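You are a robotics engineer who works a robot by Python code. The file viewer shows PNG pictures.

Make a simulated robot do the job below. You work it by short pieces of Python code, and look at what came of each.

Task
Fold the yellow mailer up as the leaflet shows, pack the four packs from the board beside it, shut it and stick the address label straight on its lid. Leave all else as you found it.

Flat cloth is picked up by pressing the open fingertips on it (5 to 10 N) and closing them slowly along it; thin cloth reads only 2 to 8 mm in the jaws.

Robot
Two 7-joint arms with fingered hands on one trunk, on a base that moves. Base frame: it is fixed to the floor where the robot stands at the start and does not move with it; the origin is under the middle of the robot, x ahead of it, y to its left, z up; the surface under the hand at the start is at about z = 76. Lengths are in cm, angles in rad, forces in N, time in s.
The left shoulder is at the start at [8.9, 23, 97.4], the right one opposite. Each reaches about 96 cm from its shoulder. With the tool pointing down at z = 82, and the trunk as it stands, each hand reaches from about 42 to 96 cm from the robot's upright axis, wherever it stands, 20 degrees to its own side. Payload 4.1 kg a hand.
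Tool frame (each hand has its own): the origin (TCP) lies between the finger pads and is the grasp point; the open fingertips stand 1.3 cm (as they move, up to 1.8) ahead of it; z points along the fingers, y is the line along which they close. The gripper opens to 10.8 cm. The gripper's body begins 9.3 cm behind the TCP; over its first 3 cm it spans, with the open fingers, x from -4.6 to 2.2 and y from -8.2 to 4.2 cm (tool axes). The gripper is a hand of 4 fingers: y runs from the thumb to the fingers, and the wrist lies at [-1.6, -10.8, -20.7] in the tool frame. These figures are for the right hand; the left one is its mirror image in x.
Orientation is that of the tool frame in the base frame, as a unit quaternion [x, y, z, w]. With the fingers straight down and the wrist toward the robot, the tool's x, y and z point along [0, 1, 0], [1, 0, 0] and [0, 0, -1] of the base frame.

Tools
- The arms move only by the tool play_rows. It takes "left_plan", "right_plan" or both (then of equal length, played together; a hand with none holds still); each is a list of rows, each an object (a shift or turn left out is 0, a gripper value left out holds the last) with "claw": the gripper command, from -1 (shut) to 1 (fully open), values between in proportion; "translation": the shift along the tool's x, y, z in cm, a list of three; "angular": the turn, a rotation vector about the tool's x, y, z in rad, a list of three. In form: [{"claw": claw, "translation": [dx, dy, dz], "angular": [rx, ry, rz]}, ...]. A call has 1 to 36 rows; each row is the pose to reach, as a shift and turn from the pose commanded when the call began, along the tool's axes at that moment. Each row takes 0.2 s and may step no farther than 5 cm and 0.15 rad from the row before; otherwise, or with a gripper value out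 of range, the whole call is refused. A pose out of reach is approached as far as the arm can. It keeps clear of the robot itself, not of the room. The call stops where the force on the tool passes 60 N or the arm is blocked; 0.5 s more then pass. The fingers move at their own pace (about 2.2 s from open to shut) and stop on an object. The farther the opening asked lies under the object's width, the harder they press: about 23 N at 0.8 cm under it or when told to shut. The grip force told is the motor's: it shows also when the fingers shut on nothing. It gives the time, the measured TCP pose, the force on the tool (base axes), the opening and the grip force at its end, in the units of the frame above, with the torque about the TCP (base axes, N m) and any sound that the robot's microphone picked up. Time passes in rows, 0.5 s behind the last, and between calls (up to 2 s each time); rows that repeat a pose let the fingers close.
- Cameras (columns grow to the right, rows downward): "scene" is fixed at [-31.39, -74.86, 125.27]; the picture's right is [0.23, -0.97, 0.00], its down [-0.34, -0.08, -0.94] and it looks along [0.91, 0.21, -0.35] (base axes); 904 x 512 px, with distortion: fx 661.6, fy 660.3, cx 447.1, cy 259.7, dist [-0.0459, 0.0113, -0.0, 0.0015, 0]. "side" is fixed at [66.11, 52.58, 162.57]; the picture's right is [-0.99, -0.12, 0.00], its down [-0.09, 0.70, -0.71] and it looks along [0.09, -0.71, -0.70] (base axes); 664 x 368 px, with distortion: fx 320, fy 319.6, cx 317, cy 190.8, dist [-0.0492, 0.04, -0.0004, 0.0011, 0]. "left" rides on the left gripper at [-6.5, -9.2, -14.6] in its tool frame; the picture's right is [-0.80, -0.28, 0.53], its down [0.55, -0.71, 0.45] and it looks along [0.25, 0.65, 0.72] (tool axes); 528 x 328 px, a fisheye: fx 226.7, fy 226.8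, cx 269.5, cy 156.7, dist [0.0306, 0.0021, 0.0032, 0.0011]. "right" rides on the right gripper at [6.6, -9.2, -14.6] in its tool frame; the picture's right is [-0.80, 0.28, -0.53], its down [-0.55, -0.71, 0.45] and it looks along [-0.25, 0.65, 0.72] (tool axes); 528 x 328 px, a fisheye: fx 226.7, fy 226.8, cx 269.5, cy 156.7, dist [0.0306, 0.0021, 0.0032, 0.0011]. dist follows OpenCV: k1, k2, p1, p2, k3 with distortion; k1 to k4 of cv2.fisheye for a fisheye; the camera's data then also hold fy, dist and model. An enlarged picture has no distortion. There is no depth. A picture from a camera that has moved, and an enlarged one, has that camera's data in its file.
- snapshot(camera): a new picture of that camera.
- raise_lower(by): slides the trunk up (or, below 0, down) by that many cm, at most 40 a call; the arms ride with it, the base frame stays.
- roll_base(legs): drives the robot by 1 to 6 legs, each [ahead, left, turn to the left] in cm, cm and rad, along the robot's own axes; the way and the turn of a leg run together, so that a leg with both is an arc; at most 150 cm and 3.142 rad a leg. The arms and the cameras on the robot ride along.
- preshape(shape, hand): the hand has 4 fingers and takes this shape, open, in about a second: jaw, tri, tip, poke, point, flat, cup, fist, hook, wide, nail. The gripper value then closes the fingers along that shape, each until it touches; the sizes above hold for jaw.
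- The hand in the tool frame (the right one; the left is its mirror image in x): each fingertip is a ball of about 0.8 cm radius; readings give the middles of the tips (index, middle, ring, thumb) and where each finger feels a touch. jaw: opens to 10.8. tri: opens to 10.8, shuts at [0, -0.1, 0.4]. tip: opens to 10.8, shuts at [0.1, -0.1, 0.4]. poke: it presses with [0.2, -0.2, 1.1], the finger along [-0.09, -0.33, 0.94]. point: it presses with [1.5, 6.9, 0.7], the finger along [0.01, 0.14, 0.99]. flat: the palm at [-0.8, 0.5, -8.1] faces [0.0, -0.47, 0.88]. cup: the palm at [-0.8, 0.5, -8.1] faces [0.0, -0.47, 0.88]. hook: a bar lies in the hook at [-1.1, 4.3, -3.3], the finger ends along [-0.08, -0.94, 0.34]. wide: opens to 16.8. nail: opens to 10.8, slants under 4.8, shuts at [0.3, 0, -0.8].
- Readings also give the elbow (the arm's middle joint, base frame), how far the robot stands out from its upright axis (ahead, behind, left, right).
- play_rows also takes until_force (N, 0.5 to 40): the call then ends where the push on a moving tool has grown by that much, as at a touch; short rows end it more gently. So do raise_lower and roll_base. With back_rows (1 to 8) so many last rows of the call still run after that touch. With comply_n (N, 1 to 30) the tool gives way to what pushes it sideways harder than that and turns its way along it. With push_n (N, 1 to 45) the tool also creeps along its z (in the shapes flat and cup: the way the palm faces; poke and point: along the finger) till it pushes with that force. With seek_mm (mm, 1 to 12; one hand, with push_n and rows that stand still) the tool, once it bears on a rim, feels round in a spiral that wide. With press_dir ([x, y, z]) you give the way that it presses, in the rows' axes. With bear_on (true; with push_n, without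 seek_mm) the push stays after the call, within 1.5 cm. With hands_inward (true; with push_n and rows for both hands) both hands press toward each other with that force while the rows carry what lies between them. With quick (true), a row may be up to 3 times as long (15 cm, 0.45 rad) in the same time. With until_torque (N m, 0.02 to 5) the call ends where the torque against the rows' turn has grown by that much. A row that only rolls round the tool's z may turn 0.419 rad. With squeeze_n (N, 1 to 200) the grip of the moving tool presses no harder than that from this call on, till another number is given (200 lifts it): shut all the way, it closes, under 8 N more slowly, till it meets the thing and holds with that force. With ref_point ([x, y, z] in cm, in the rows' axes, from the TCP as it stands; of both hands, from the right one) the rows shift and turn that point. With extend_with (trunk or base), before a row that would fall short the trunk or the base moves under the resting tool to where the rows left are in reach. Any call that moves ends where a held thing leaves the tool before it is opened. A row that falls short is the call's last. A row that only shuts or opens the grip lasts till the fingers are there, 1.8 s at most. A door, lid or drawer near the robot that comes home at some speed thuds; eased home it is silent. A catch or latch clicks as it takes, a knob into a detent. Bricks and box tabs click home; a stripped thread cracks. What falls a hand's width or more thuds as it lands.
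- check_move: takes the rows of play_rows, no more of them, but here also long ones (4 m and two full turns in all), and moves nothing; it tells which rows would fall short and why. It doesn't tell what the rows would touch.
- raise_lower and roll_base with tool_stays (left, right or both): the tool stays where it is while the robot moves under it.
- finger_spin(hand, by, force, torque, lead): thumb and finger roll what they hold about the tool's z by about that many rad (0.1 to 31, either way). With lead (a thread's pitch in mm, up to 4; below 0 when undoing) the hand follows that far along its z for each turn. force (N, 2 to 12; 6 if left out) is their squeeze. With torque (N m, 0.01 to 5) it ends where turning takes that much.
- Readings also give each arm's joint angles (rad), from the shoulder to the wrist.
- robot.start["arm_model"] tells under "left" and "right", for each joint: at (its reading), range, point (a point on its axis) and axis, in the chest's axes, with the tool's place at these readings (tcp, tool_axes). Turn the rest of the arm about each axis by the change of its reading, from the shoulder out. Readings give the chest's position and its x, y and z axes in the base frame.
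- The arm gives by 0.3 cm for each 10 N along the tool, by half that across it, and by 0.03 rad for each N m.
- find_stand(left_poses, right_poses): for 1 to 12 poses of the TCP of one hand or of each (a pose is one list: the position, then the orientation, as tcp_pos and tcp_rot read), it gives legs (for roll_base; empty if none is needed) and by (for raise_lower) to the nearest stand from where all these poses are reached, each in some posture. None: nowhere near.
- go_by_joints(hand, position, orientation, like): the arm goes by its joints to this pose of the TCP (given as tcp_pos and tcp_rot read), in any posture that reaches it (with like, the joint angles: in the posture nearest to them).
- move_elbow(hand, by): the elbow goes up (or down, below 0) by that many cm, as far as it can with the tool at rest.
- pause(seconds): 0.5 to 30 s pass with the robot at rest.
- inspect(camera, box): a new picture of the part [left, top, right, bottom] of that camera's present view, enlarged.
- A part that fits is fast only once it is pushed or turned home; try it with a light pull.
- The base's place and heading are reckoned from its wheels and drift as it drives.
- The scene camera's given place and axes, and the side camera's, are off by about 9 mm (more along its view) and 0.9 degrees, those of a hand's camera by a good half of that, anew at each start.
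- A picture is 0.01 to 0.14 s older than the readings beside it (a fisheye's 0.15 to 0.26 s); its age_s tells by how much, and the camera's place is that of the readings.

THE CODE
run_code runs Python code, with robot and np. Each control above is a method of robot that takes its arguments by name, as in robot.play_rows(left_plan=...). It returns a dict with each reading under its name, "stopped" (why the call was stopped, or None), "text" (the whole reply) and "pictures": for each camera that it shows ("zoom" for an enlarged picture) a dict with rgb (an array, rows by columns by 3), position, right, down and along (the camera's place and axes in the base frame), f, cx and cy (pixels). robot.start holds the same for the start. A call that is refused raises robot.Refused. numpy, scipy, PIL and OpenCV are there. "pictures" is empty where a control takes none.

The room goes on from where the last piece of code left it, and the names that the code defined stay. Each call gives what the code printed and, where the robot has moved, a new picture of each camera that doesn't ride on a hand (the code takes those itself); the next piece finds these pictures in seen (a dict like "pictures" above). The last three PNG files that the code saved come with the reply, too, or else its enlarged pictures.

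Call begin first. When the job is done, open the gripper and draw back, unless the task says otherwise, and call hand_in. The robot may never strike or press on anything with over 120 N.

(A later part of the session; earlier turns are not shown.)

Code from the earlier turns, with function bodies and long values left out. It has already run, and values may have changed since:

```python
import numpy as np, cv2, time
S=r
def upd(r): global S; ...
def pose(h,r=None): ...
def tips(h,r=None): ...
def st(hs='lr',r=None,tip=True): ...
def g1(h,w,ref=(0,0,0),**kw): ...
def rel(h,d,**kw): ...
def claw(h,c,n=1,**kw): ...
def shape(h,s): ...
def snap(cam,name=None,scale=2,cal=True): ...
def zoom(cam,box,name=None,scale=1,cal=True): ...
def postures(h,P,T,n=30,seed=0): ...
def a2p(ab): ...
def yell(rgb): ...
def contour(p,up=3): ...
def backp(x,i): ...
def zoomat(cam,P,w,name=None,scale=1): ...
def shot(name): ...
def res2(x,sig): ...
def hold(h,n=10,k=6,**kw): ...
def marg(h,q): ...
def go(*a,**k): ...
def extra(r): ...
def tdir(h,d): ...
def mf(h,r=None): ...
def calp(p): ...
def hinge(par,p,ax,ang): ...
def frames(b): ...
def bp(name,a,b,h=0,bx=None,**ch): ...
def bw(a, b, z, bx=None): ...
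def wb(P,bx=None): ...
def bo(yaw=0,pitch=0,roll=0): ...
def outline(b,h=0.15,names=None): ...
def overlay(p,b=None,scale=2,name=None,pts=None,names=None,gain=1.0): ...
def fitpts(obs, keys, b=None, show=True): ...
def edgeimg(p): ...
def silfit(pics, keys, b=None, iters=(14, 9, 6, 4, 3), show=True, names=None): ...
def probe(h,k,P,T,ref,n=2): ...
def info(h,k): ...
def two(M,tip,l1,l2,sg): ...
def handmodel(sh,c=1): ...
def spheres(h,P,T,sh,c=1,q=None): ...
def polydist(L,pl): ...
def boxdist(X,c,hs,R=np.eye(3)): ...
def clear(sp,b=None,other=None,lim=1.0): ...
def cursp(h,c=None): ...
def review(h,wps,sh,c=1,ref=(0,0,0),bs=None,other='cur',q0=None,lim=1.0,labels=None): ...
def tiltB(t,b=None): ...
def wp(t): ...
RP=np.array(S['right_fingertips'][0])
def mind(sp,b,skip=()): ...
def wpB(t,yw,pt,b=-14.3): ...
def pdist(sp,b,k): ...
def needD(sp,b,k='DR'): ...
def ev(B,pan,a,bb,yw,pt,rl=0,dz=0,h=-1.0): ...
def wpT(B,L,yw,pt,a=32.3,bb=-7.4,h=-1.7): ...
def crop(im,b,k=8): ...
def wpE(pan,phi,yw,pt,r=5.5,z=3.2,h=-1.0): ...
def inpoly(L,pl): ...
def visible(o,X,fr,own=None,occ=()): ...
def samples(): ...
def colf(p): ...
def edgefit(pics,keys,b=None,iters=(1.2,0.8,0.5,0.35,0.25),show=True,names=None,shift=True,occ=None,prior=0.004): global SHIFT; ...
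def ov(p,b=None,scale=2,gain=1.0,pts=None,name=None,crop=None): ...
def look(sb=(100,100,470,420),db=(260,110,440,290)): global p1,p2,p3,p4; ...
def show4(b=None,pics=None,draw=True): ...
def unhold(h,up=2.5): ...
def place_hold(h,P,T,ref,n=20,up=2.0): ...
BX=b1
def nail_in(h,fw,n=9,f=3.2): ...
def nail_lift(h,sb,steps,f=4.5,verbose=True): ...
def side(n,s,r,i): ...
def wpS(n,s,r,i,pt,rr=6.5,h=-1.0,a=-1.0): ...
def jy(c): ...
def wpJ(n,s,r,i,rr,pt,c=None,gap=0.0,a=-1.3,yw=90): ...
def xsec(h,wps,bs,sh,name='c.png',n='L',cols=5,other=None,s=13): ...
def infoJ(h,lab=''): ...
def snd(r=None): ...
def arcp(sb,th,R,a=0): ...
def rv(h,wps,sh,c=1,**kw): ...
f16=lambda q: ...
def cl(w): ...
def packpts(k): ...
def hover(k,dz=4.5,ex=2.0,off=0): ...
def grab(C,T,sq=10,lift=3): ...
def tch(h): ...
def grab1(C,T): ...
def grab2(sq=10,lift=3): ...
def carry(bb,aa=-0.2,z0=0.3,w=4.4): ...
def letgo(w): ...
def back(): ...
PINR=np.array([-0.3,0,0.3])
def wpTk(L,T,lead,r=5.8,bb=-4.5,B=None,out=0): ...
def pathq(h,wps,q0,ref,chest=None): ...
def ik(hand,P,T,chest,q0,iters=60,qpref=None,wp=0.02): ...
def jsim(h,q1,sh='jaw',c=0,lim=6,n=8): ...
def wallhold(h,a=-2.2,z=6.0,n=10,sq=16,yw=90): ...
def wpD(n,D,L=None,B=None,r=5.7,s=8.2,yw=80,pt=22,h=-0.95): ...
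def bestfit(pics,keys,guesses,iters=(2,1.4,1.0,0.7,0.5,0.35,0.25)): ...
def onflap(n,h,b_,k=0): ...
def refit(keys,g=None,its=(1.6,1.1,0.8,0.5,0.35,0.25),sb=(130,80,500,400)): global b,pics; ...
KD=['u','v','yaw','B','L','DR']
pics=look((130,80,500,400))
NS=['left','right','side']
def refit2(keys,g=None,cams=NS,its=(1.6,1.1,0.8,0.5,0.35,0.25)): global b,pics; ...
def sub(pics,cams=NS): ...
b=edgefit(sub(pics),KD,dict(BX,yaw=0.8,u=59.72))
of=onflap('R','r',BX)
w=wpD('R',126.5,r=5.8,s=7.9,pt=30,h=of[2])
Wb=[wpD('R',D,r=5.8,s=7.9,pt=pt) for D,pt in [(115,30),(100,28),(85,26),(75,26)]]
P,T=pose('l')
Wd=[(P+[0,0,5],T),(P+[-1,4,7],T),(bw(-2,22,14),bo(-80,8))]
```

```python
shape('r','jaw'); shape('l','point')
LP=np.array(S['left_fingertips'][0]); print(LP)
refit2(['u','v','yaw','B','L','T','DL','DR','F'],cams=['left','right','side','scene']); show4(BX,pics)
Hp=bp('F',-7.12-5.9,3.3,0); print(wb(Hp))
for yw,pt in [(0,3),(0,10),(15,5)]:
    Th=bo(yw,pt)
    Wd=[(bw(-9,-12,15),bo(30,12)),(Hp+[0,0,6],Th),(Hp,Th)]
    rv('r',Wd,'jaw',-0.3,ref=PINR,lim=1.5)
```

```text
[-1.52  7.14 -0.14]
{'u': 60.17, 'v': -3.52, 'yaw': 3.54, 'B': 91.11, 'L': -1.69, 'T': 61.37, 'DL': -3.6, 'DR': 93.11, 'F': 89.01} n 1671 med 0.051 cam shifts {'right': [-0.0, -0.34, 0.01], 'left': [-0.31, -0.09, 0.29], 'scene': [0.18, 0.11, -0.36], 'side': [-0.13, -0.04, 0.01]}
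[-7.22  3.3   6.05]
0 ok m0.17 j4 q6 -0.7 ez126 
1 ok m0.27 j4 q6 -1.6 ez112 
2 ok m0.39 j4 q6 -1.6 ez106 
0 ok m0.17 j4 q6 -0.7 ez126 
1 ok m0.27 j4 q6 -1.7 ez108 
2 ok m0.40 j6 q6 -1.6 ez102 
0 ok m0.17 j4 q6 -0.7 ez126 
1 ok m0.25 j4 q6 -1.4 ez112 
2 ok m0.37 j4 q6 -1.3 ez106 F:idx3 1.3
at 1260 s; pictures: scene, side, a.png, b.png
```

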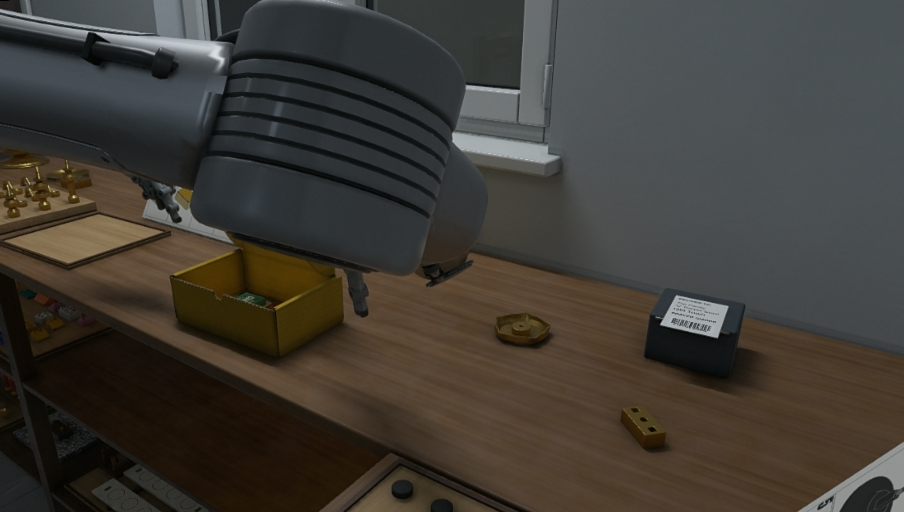

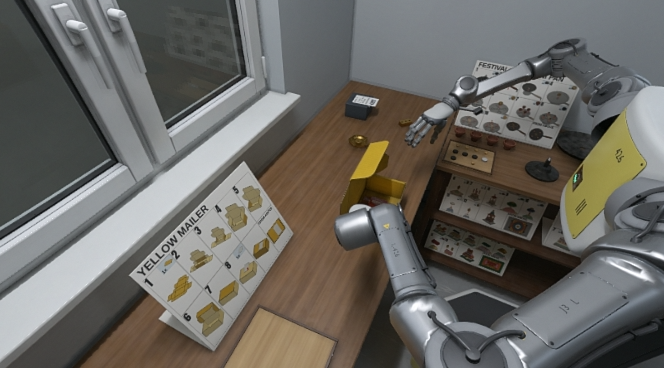

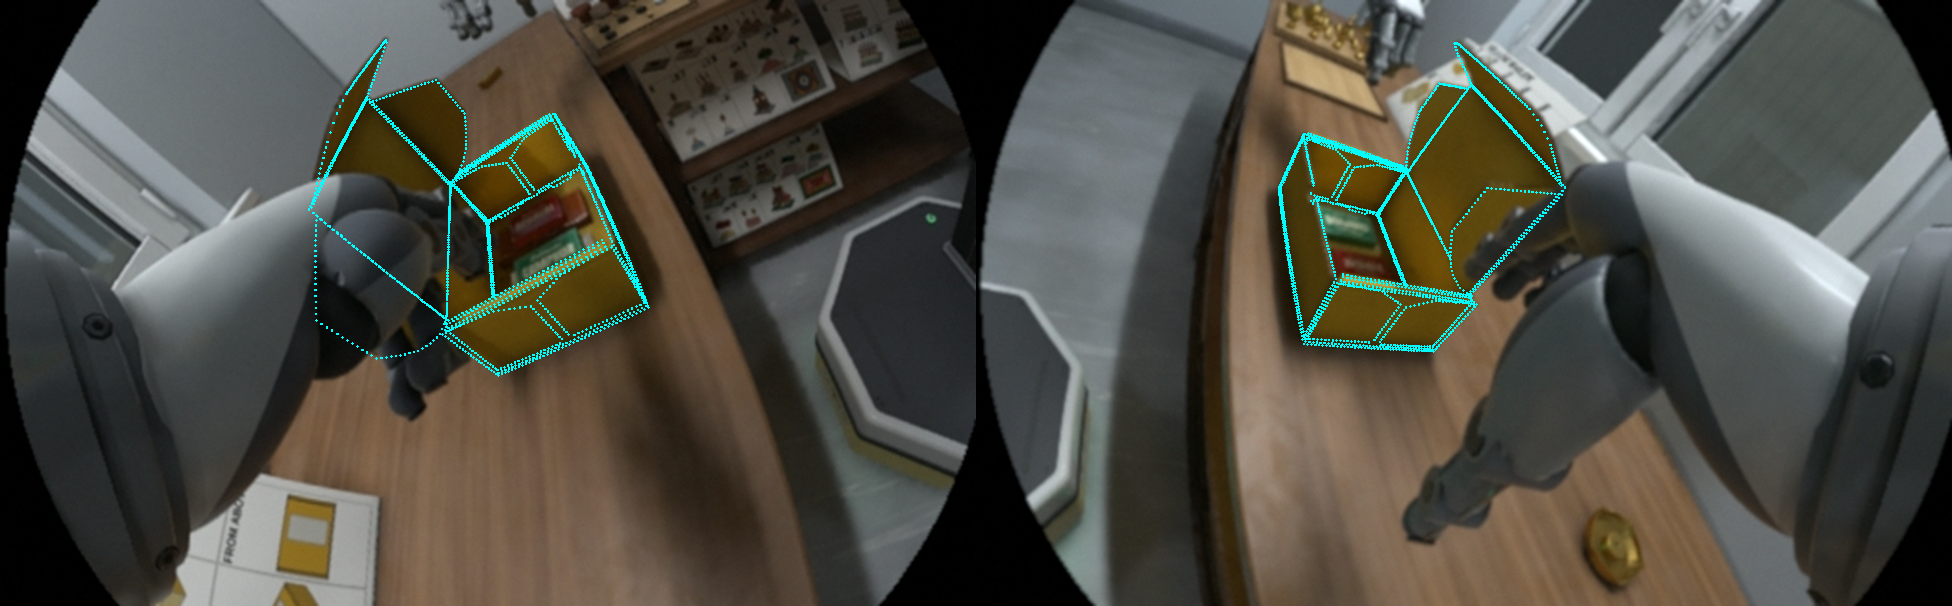

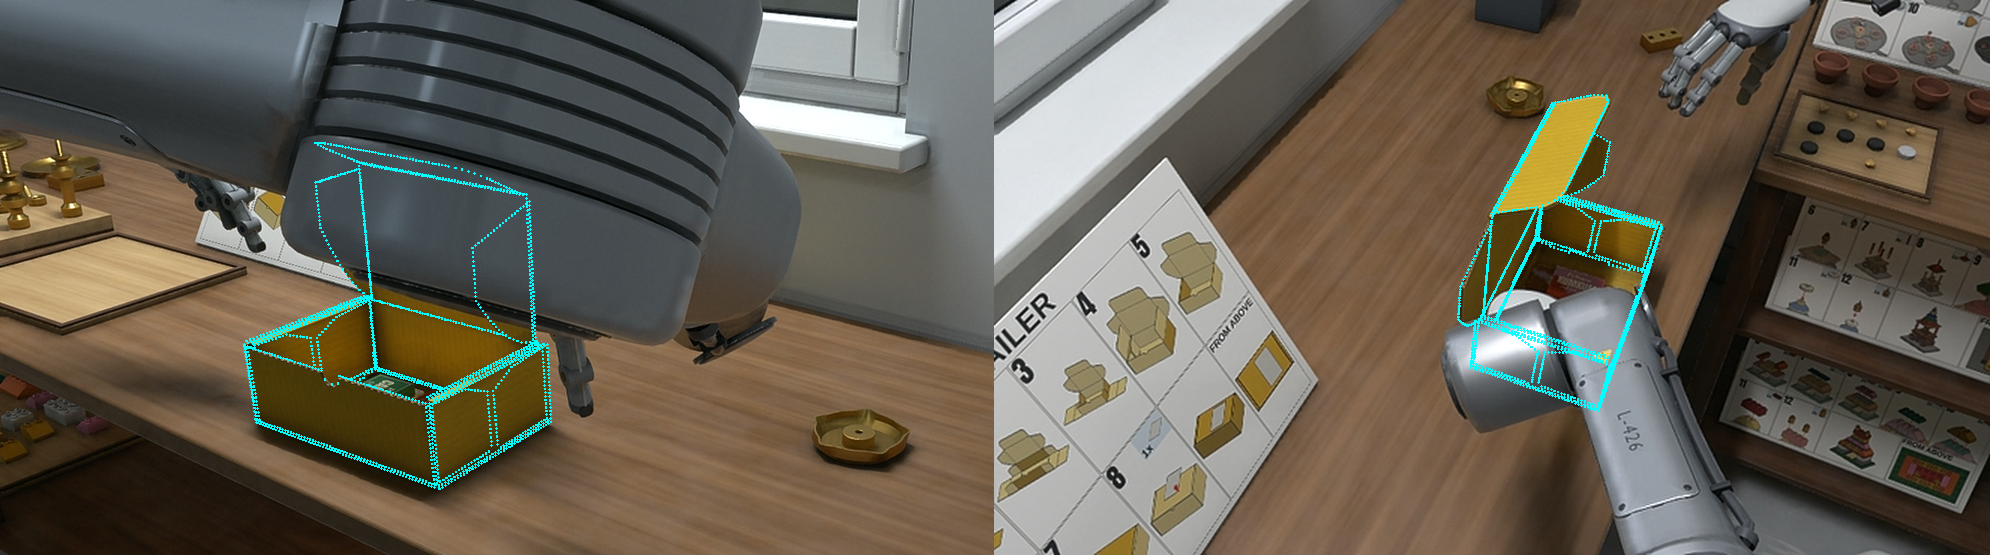

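```python
def wpC(L,T,pt,c,r=5.0,bb=0.0,B=None,h=-0.95,yw=0):
    B=BX['B'] if B is None else B
    Tt=bo(yw,pt); Pt=bp('T',28.74+r,bb,h,B=B,L=L,T=T)
    return (Pt-Tt@np.array([-0.25,-jy(c),0.3]),Tt,c)
b0=dict(BX,DL=92,B=90,F=85)
c0=cl(5.5); print(c0, jy(c0))
seq=[(0,61,10),(10,70,10),(25,74,12),(40,76,16),(55,78,22),(56,90,25),(57,101,28),(66,100,32)]
Wc=[wpC(L,T,pt,c0,B=90) for L,T,pt in seq]
bs=[dict(b0,L=L,T=T) for L,T,pt in seq]
rv('r',[(bw(-6,-12,26),bo(25,12),c0)]+Wc,'jaw',c0,bs=[bs[0]]+bs,other=None,lim=1.5)
print('stop finger')
for yw,pt,z in [(-90,15,3),(-90,25,3),(-100,20,3),(-90,25,6)]:
    Wd=[(bw(10,16,16),bo(-80,12)),(bw(9.5,3,z+5),bo(yw,pt)),(bw(8.1,2,z),bo(yw,pt))]
    rv('l',Wd,'point',ref=LP,bs=[dict(b0,L=50,T=77)]*3,other=None,lim=1.5)
```

```text
0.01851851851851838 3.4990740740740733
0 ok m0.09 j4 q6 -0.7 ez136 
1 ok m0.44 j4 q6 -1.3 ez127 T:th3 -0.0
2 ok m0.35 j4 q6 -1.4 ez124 T:th3 -0.0
3 ok m0.26 j4 q6 -1.5 ez120 L:mid3 1.4,idx3 1.4 | T:th3 -0.0,idx3 1.5
4 ok m0.21 j4 q6 -1.6 ez115 L:idx3 0.8,mid3 0.8 | T:th3 -0.0,idx3 1.1
5 ok m0.25 j4 q6 -1.7 ez107 L:idx3 0.2,mid3 0.2 | T:th3 -0.0,ring3 1.2
6 ok m0.30 j4 q6 -1.7 ez102 L:idx3 -0.0,mid3 -0.0 | T:th3 -0.0
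7 ok m0.36 j4 q6 -1.6 ez99 L:idx3 0.0,mid3 0.0 | T:th3 -0.0
8 ok m0.43 j4 q6 -1.5 ez94 F:th3 0.7 | L:idx3 -0.3,mid3 -0.3 | T:th3 -0.0
stop finger
0 ok m0.95 j5 q6 -0.9 ez112 
1 ok m0.97 j2 q6 -1.0 ez104 B:idx3 1.4 | L:idx3 1.5
2 ok m0.90 j2 q6 -1.0 ez101 B:idx1 -0.1,idx2 -0.0 | L:idx1 -0.0,idx2 0.5 | EBL:th2 0.4,th1 0.6 | SL:th2 0.3,th1 0.4 | RL:th1 1.1 | IL:th2 0.8,th1 1.1
0 ok m0.95 j5 q6 -0.9 ez112 
1 ok m0.90 j2 q6 -1.1 ez101 B:idx3 1.4
2 ok m0.82 j2 q6 -1.1 ez98 B:idx1 -0.1,idx2 -0.1 | L:idx1 -0.0,idx2 0.9 | DL:idx1 1.1,palm 1.2 | EBL:th2 0.4,th1 0.8 | SL:th2 0.3,th1 0.5 | RL:palm 1.2,idx1 1.4 | IL:th2 0.9,palm 1.4
0 ok m0.95 j5 q6 -0.9 ez112 
1 ok m0.72 j6 q6 -1.3 ez105 
2 ok m0.73 j6 q6 -1.3 ez102 B:idx3 0.1,idx2 0.3 | L:idx1 0.8,idx2 1.1
0 ok m0.95 j5 q6 -0.9 ez112 
1 ok m0.93 j6 q6 -1.1 ez102 
2 ok m0.87 j2 q6 -1.1 ez99 B:idx2 0.0,idx3 0.0 | L:idx2 0.1,idx3 0.2 | DL:th2 1.0,th3 1.4 | EBL:th2 0.4,th1 0.8 | SL:th2 0.3,th1 0.5 | RL:th2 0.8,th1 1.0 | IL:th2 0.8,th1 1.3
at 1260 s; pictures: none, as the robot has not moved
```

```python
claw('r',-0.3,6)
Hp=bp('F',-7.12-5.9,3.6,0); Th=bo(0,3)
Wd=[(bw(-7,-15,14),bo(38,10),-0.3),(bw(-7.2,-5,12),bo(15,5),-0.3),(Hp+[0,0,5],Th,-0.3)]
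assert rv('r',Wd,'jaw',-0.3,ref=PINR,lim=1.5)
g1('r',Wd,PINR,dp=2,hold=2); infoJ('r')
refit2(['u','v','yaw','B','L','T','DL','DR','F'],cams=['left','right','side','scene']); show4(BX,pics)
```

```text
0 ok m0.25 j3 q6 -0.4 ez131 
1 ok m0.19 j4 q6 -1.2 ez120 
2 ok m0.29 j4 q6 -1.6 ez111 
 mid [-4.28  2.81 10.95] th [-9.77  3.55 10.89] w 3.78 gf 0.0 F [0.5 0.2 0.1] oth [-0.2 -0.2  0.2] touch None [] 
{'u': 60.24, 'v': -3.51, 'yaw': 3.55, 'B': 91.04, 'L': -1.36, 'T': 62.92, 'DL': -2.87, 'DR': 93.18, 'F': 88.09} n 1411 med 0.041 cam shifts {'right': [0.13, -0.29, -0.4], 'left': [-0.32, -0.25, -0.07], 'scene': [0.22, 0.11, -0.34], 'side': [-0.19, -0.02, 0.01]}
at 1268 s; pictures: scene, side, a.png, b.png
```

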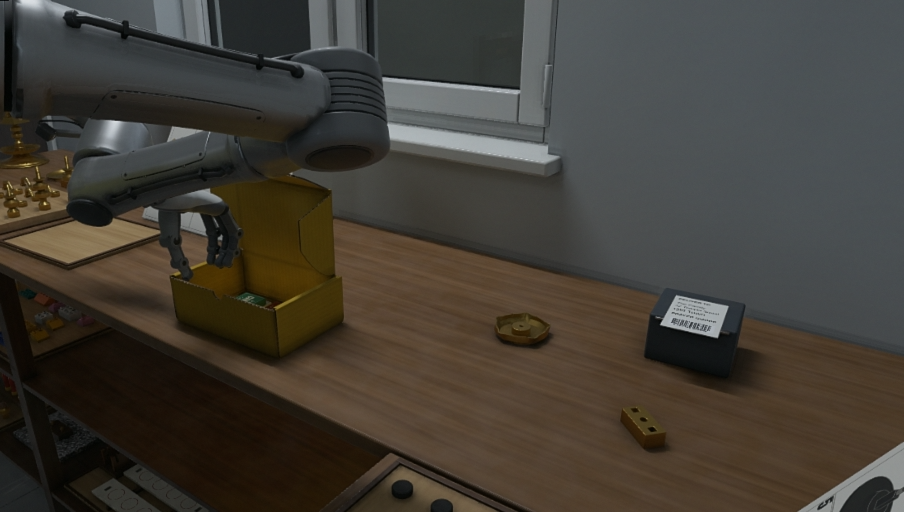

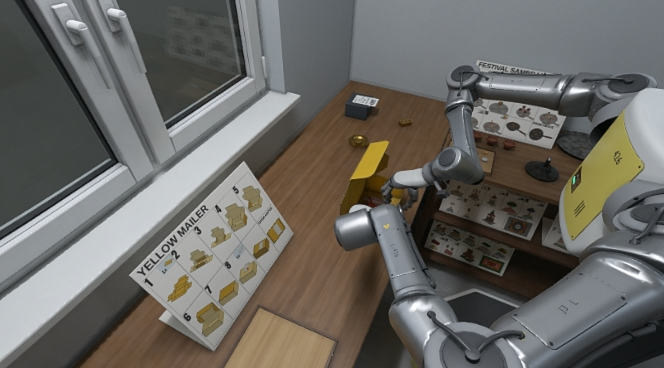

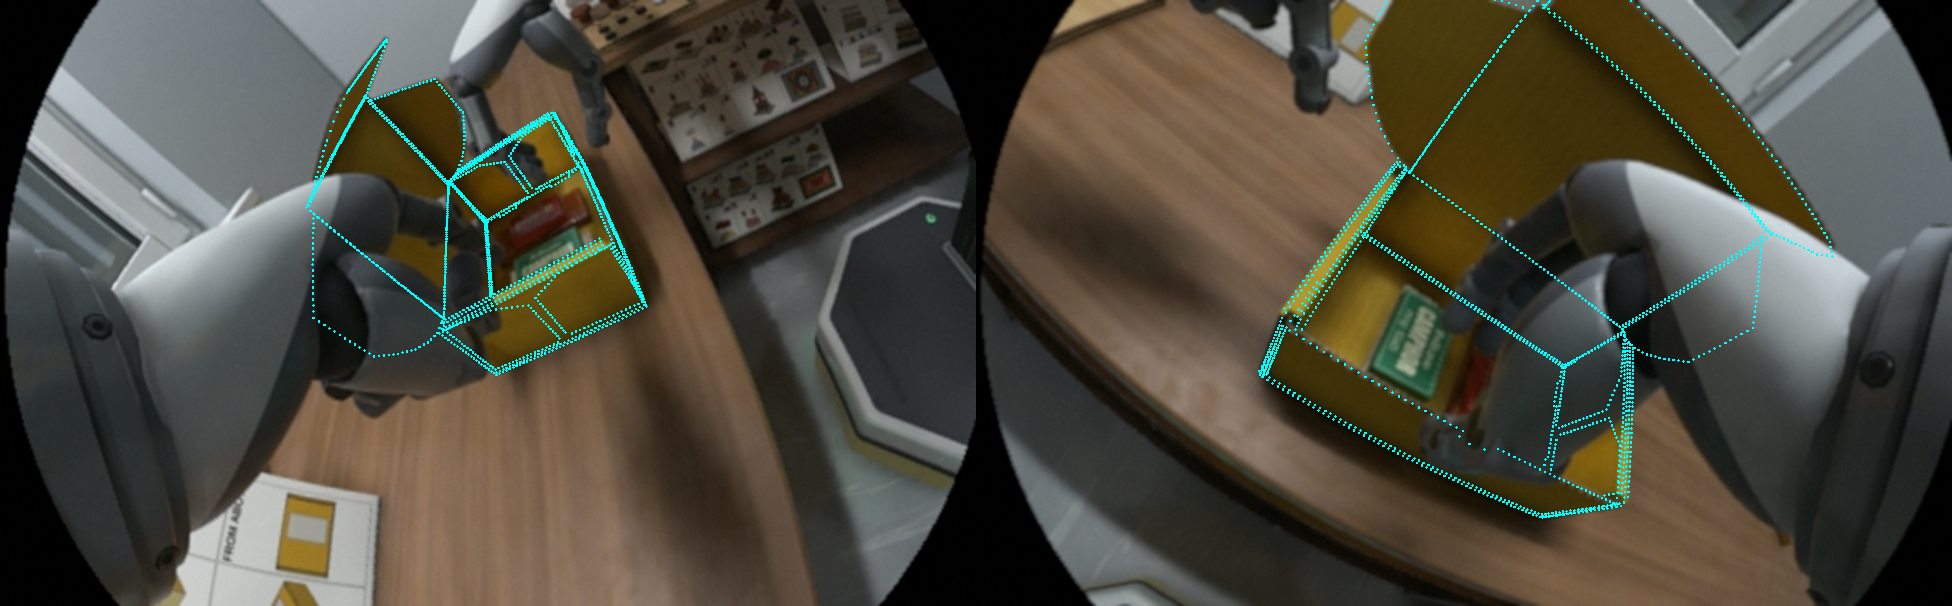

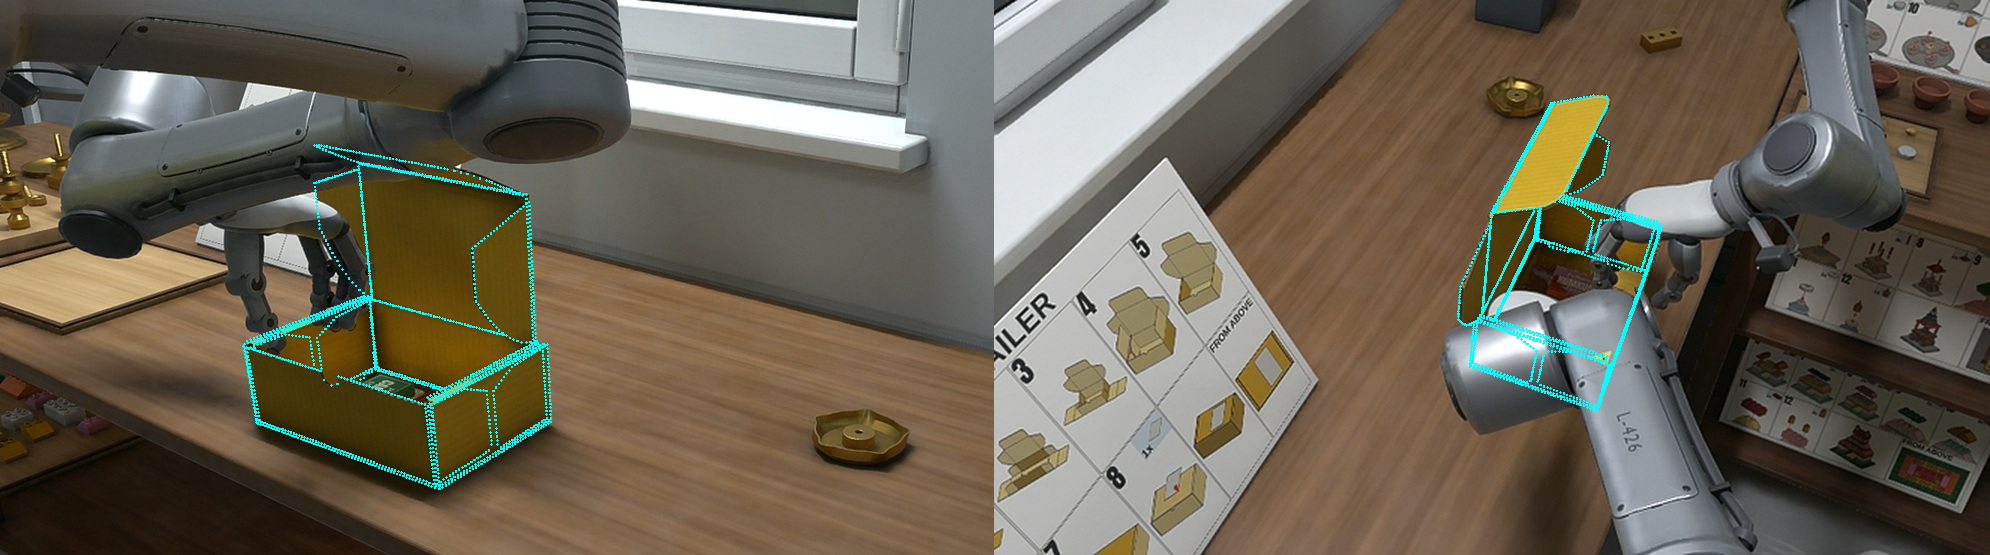

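```python
Hp=bp('F',-7.12-5.8,3.8,0); Th=bo(0,3)
g1('r',(Hp,Th),PINR,dp=1.2,hold=1,until_force=3); print(S['stopped']); assert not S['stopped']
claw('r',-1,8,squeeze_n=30); infoJ('r')
hold('r',15,10,press_dir=tdir('r',[0,0,-1])); infoJ('r')
refit2(['u','v','yaw','B','L','T','DL','DR','F'],cams=['left','right','side','scene'])
LP=np.array(S['left_fingertips'][0]); print(LP, S['left_width'])
Wa=[(bw(4,24,19),bo(-75,10)),(bw(9.5,22,19),bo(-70,12)),wpD('L',BX['DL'],r=6.0,s=8.8,yw=70,pt=12,h=-2.4)]
print(wb(Wa[-1][0]))
rv('l',Wa,'point',ref=LP,lim=2)
Wl=[wpD('L',D,L=L,B=90.5,r=5.9,s=8.5,yw=yw,pt=pt) for D,L,yw,pt in [(0,5,70,12),(20,11,70,12),(40,11,72,14),(60,8,76,18),(80,4,80,22),(100,2,80,26),(125,1,80,30)]]
rv('l',Wl,'point',ref=LP,lim=1.5,bs=[dict(BX,DL=D,L=L,B=90.5) for D,L in [(0,5),(20,11),(40,11),(60,8),(80,4),(100,2),(125,1)]])
```

```text
None
 mid [-6.8   3.01  5.94] th [-8.15  4.24  5.98] w 0.0 gf 23.1 F [ 0.3 -0.   0.2] oth [-0.2 -0.2 -0.1] touch xxxx [] 
 mid [-6.85  3.17  5.94] th [-8.16  4.19  6.11] w 0.0 gf 23.0 F [-0.2 -1.8 13.3] oth [-0.  -0.2 -0.1] touch xxxx [] 
{'u': 59.96, 'v': -3.67, 'yaw': 1.91, 'B': 91.02, 'L': -1.1, 'T': 63.16, 'DL': -2.61, 'DR': 92.48, 'F': 88.33} n 1286 med 0.036 cam shifts {'right': [-0.11, -0.12, -0.32], 'left': [-0.31, -0.2, -0.02], 'scene': [0.13, 0.09, -0.25], 'side': [-0.07, -0.03, -0.11]}
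[-1.6   6.68 -0.04] 0.0
[ 9.66 16.08 16.74]
0 ok m0.70 j4 q6 -0.8 ez118 
1 ok m0.82 j4 q6 -0.8 ez116 
2 ok m0.79 j4 q6 -0.8 ez112 DL:idx2 1.2,idx3 1.2
0 ok m0.69 j4 q6 -0.6 ez116 DL:idx2 -0.1,idx3 -0.0
1 ok m0.58 j4 q6 -0.6 ez116 DL:idx3 0.1,idx2 0.5
2 ok m0.54 j4 q6 -0.6 ez115 DL:idx3 0.1,idx2 0.7
3 ok m0.57 j4 q6 -0.6 ez112 DL:idx3 0.0,idx2 0.9
4 ok m0.63 j4 q6 -0.7 ez109 DL:idx3 0.0,idx2 1.1
5 ok m0.64 j4 q6 -0.7 ez106 DL:idx3 -0.0,idx2 1.2
6 ok m0.68 j4 q6 -0.7 ez103 DL:idx3 -0.1,idx2 1.1
at 1277 s; pictures: scene, side, 1238_zoom.png, 1239_zoom.png
```

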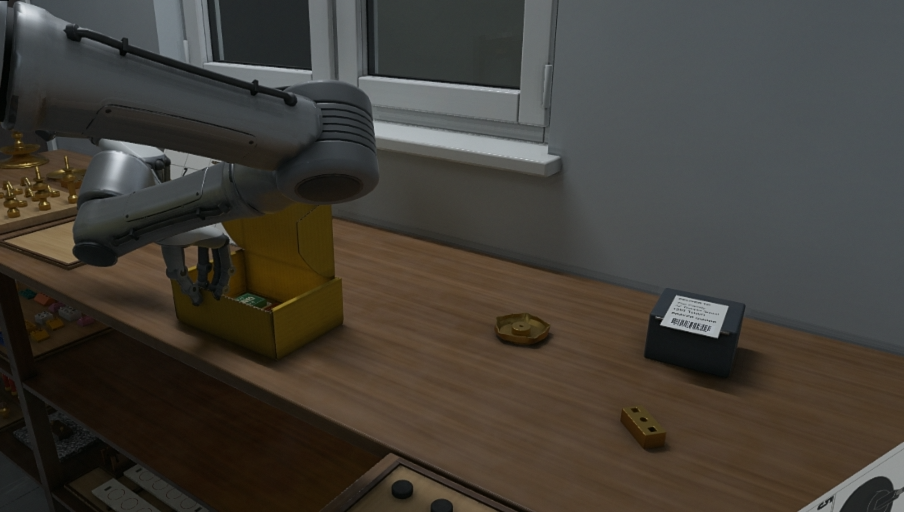

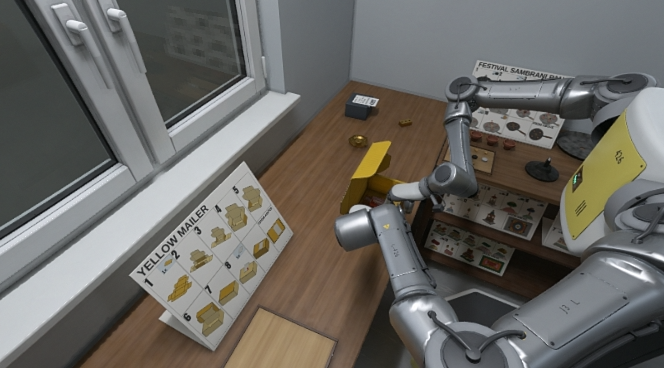

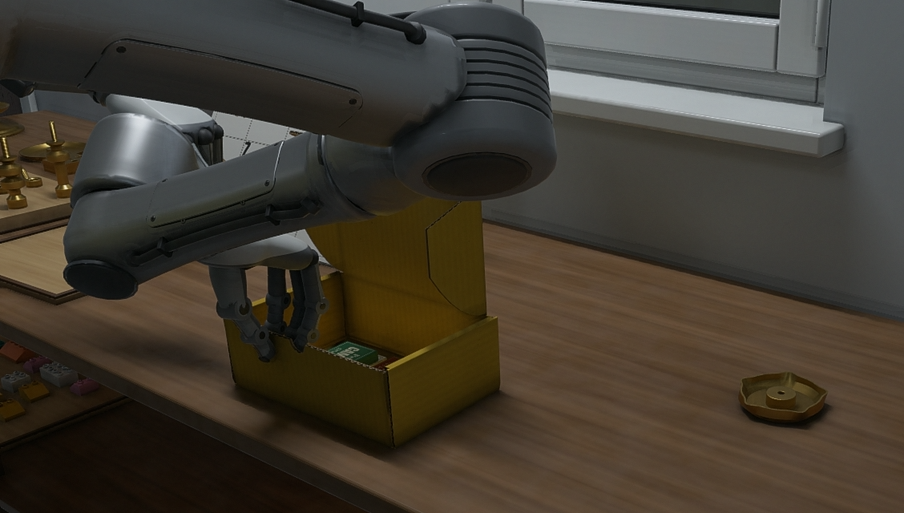

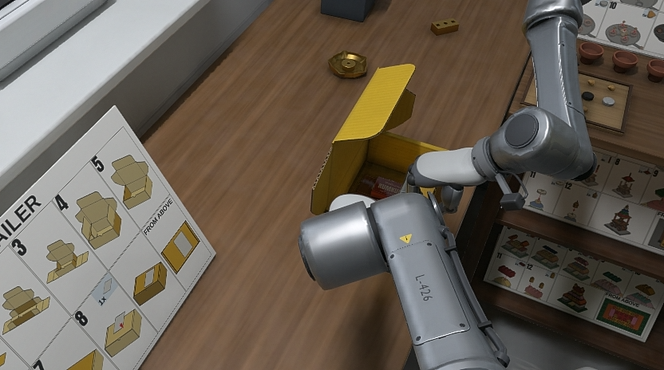

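```python
KL=['u','v','yaw','B','L','DL']
ALL=['left','right','side','scene']
g1('l',Wa,LP,dp=1.5,hold=2); info('l',0)
refit2(KL,cams=ALL); show4(BX,pics); print(onflap('L','l',BX))
```

```text
tip [ 9.71 16.13 16.57] F [-0.1  0.1  0.1] other [ 0.1 -2.1 15.1] c None 
{'u': 60.03, 'v': -3.64, 'yaw': 1.86, 'B': 89.54, 'L': 1.43, 'DL': -1.48} n 1321 med 0.039 cam shifts {'right': [-0.03, -0.12, -0.32], 'left': [-0.07, -0.15, -0.02], 'scene': [0.14, 0.0, -0.19], 'side': [-0.12, 0.04, -0.05]}
[ 8.58  5.97 -2.44]
at 1282 s; pictures: scene, side, a.png, b.png
```

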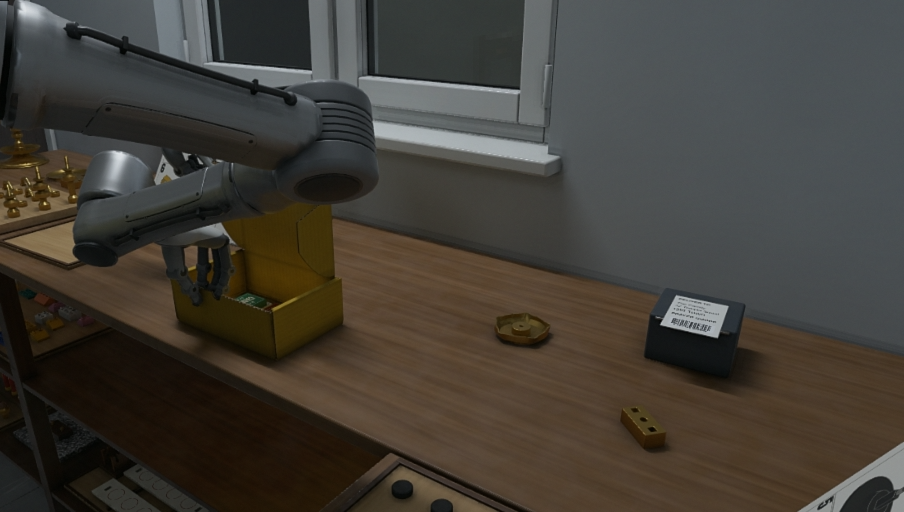

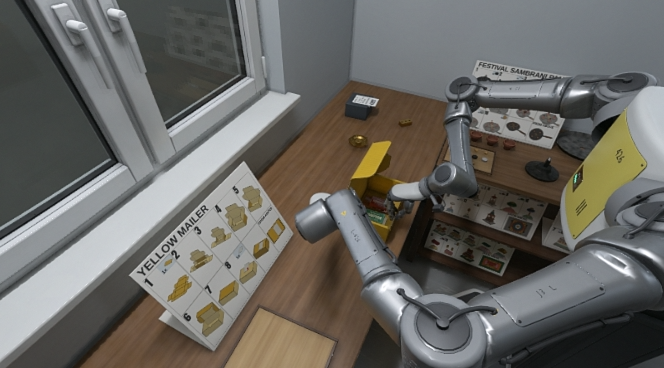

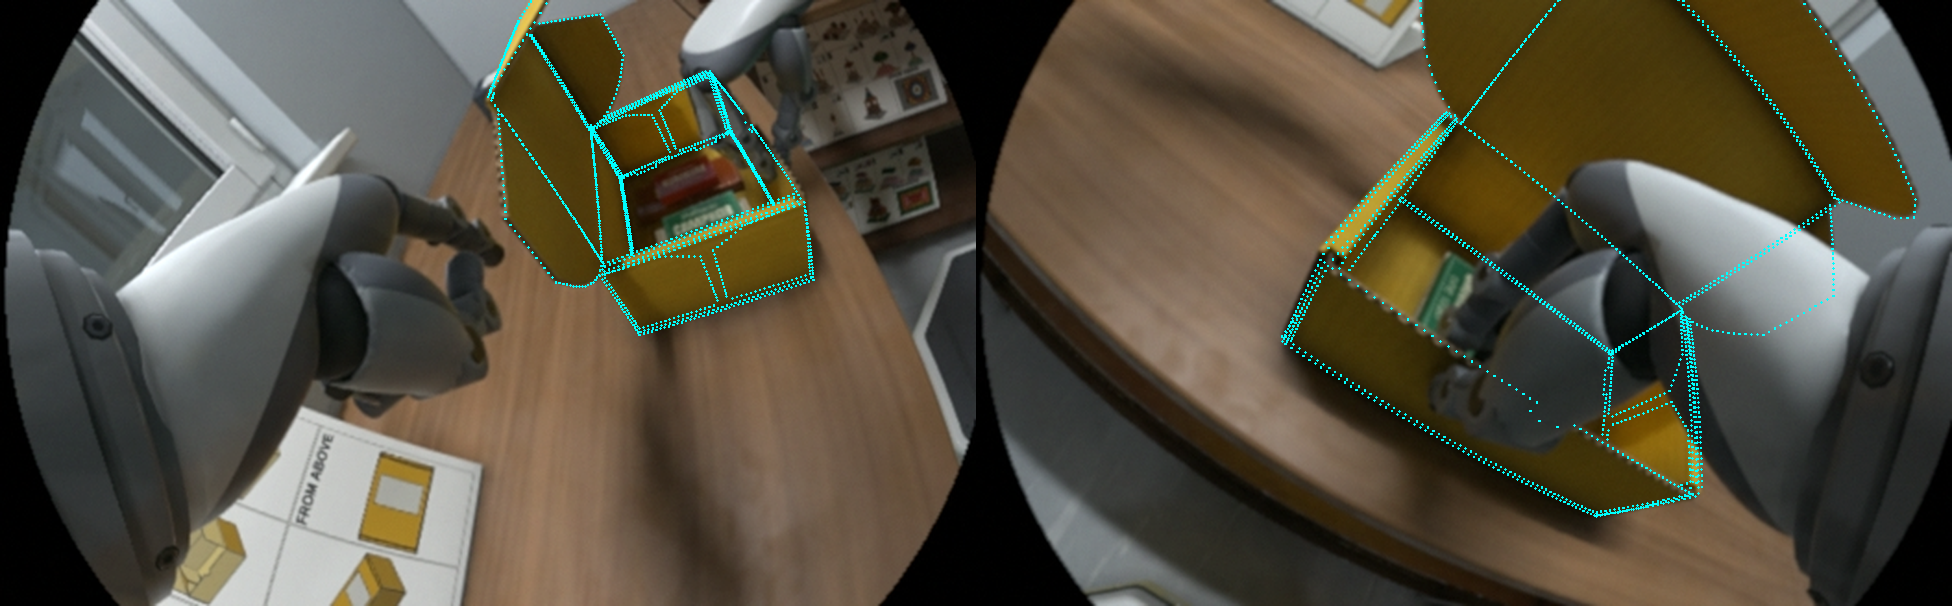

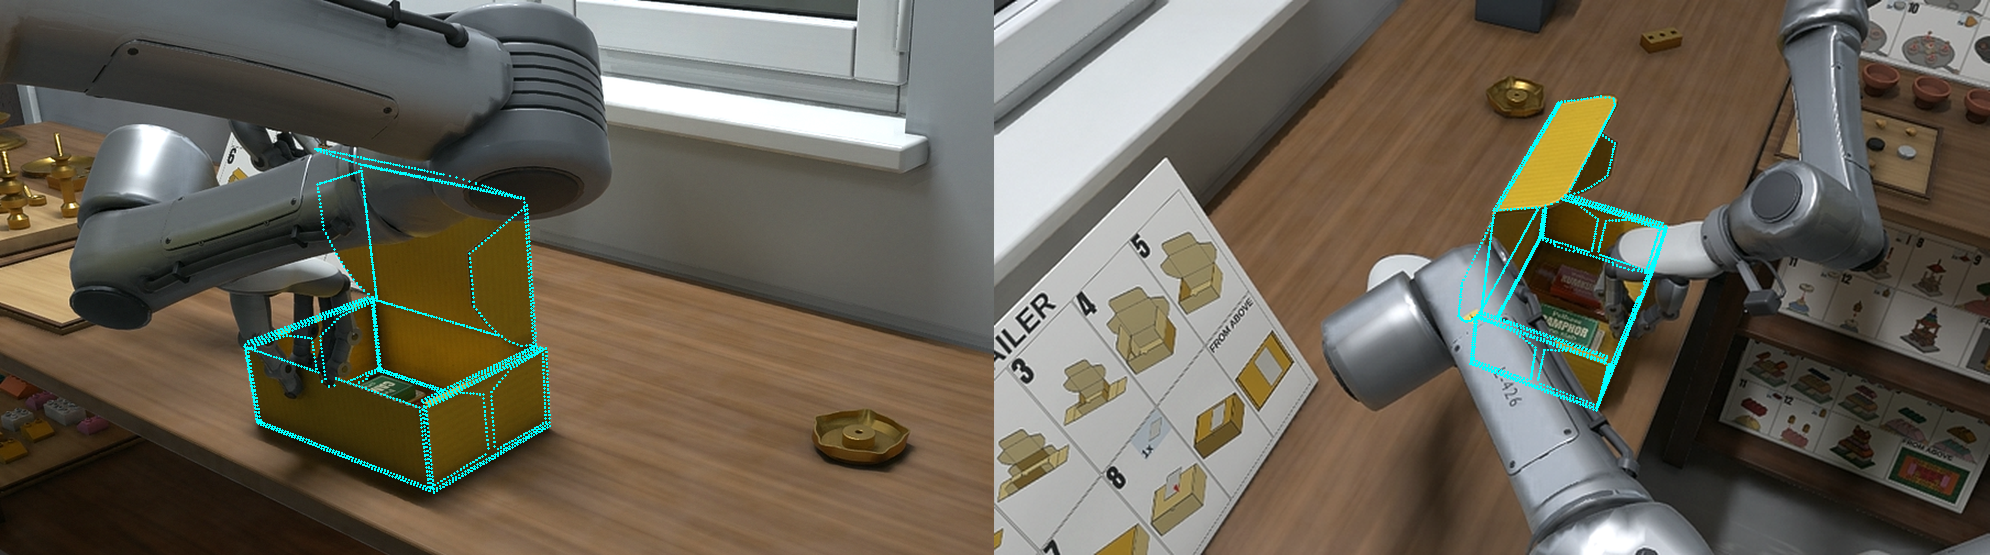

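```python
g1('l',[wpD('L',0,L=2,B=90,r=5.8,s=8.4,yw=70,pt=12),wpD('L',8,L=6,B=90.5,r=5.8,s=8.4,yw=70,pt=12),wpD('L',20,L=10,B=90.5,r=5.8,s=8.4,yw=70,pt=12)],LP,dp=0.6,hold=2); info('l',0)
refit2(KL,dict(DL=20,L=10,B=90.5),cams=ALL); of=onflap('L','l',BX); print(of)
show4(BX,pics)
```

```text
tip [ 4.35 15.9  16.05] F [1.6 0.6 0.7] other [-2.1 -2.1 14.6] c [-0.45 -0.25 -0.13] 
{'u': 59.92, 'v': -3.72, 'yaw': 1.89, 'B': 90.62, 'L': 10.72, 'DL': 15.58} n 1287 med 0.035 cam shifts {'right': [-0.03, -0.19, -0.54], 'left': [-0.06, -0.06, -0.08], 'scene': [0.14, -0.02, -0.32], 'side': [-0.12, 0.06, -0.06]}
[ 8.45  5.82 -0.67]
at 1285 s; pictures: scene, side, a.png, b.png
```

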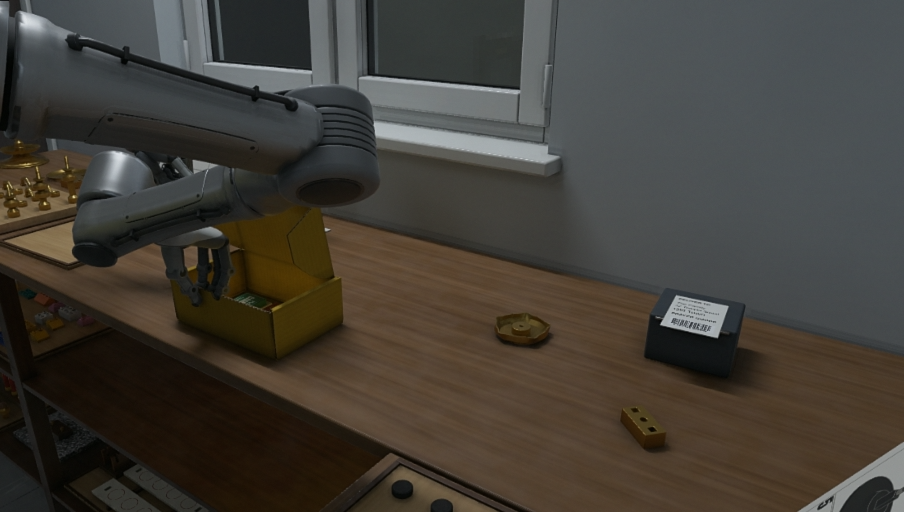

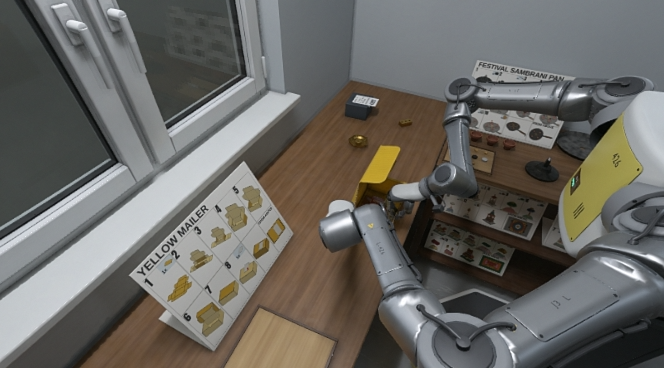

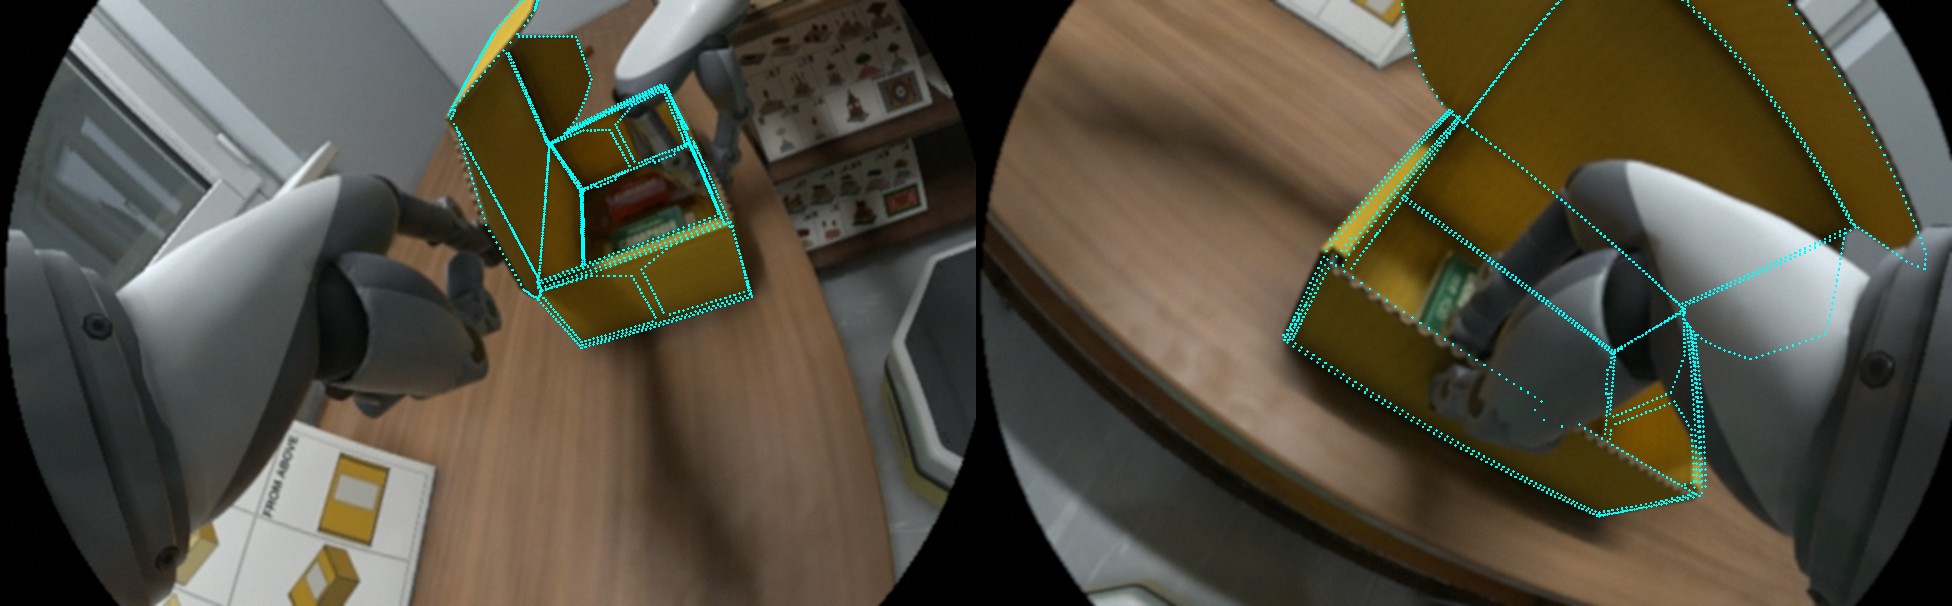

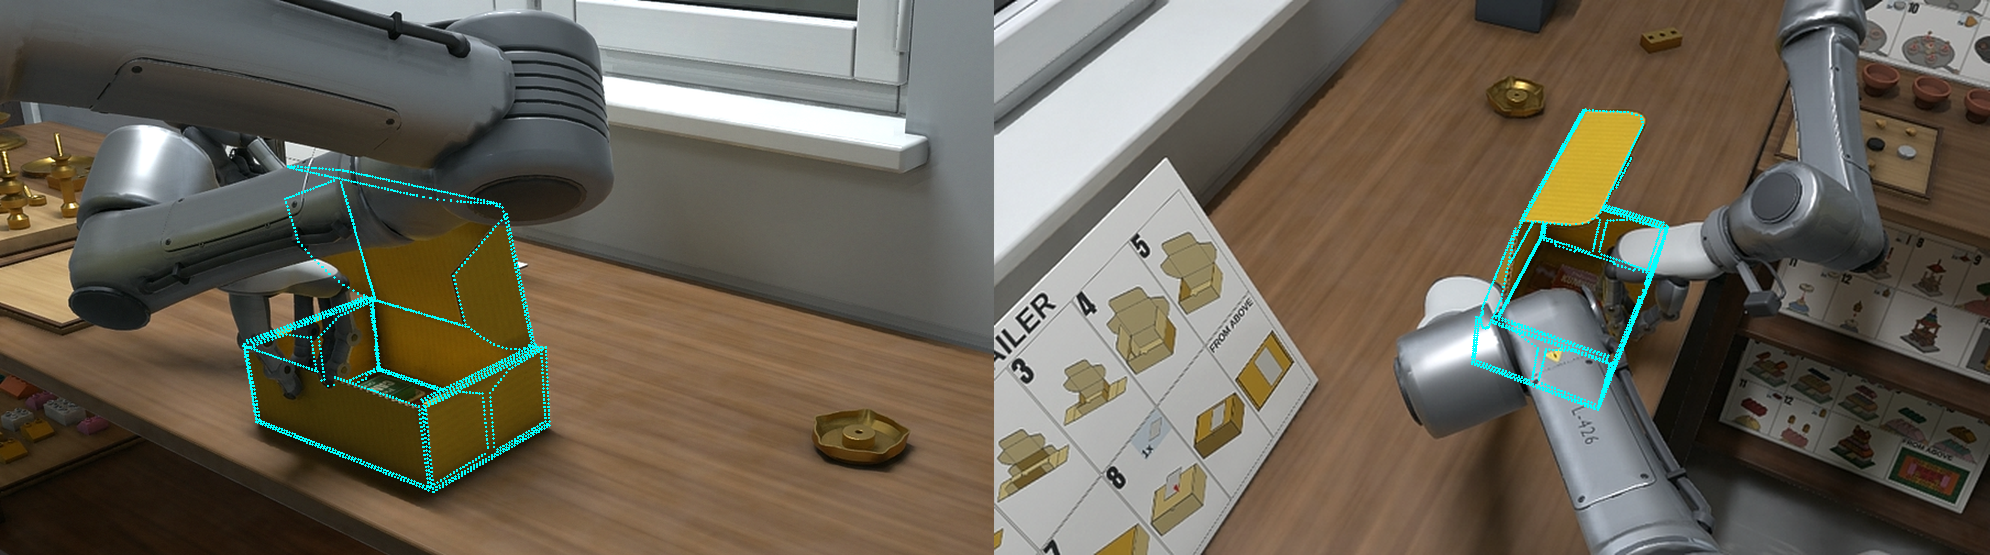

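```python
for D,L,yw,pt in [(37,11,72,14),(56,10,75,17)]:
    D0=BX['DL']+3
    g1('l',[wpD('L',(D0+D)/2,L=L,B=90.6,r=5.8,s=8.3,yw=yw,pt=pt),wpD('L',D,L=L,B=90.6,r=5.8,s=8.3,yw=yw,pt=pt)],LP,dp=0.6,hold=2); info('l',0)
    refit2(KL,dict(DL=D-3,L=L,B=90.5),cams=ALL); of=onflap('L','l',BX); print(of)
    if not(5.0<of[1]<6.4 and -1.3<of[2]<-0.4): break
show4(BX,pics)
```

```text
tip [ 2.96 15.45 15.52] F [2.2 1.  0.5] other [-2.7 -2.6 14.7] c [-0.21 -0.85 -0.34] 
{'u': 59.91, 'v': -3.76, 'yaw': 1.87, 'B': 90.85, 'L': 13.63, 'DL': 32.36} n 1318 med 0.036 cam shifts {'right': [-0.01, -0.24, -0.61], 'left': [-0.02, -0.28, -0.23], 'scene': [0.16, -0.02, -0.34], 'side': [-0.15, 0.11, -0.11]}
[ 8.34  5.54 -1.12]
tip [ 1.18 14.16 15.13] F [1.7 1.1 0.5] other [-3.  -1.9 14.6] c [-0.27 -0.8  -0.32] 
{'u': 59.83, 'v': -3.71, 'yaw': 1.96, 'B': 92.37, 'L': 9.47, 'DL': 58.53} n 1379 med 0.043 cam shifts {'right': [-0.11, -0.25, -0.57], 'left': [-0.25, -0.33, -0.12], 'scene': [0.09, 0.04, -0.35], 'side': [-0.03, 0.05, -0.12]}
[ 8.17  5.38 -1.28]
at 1289 s; pictures: scene, side, a.png, b.png
```

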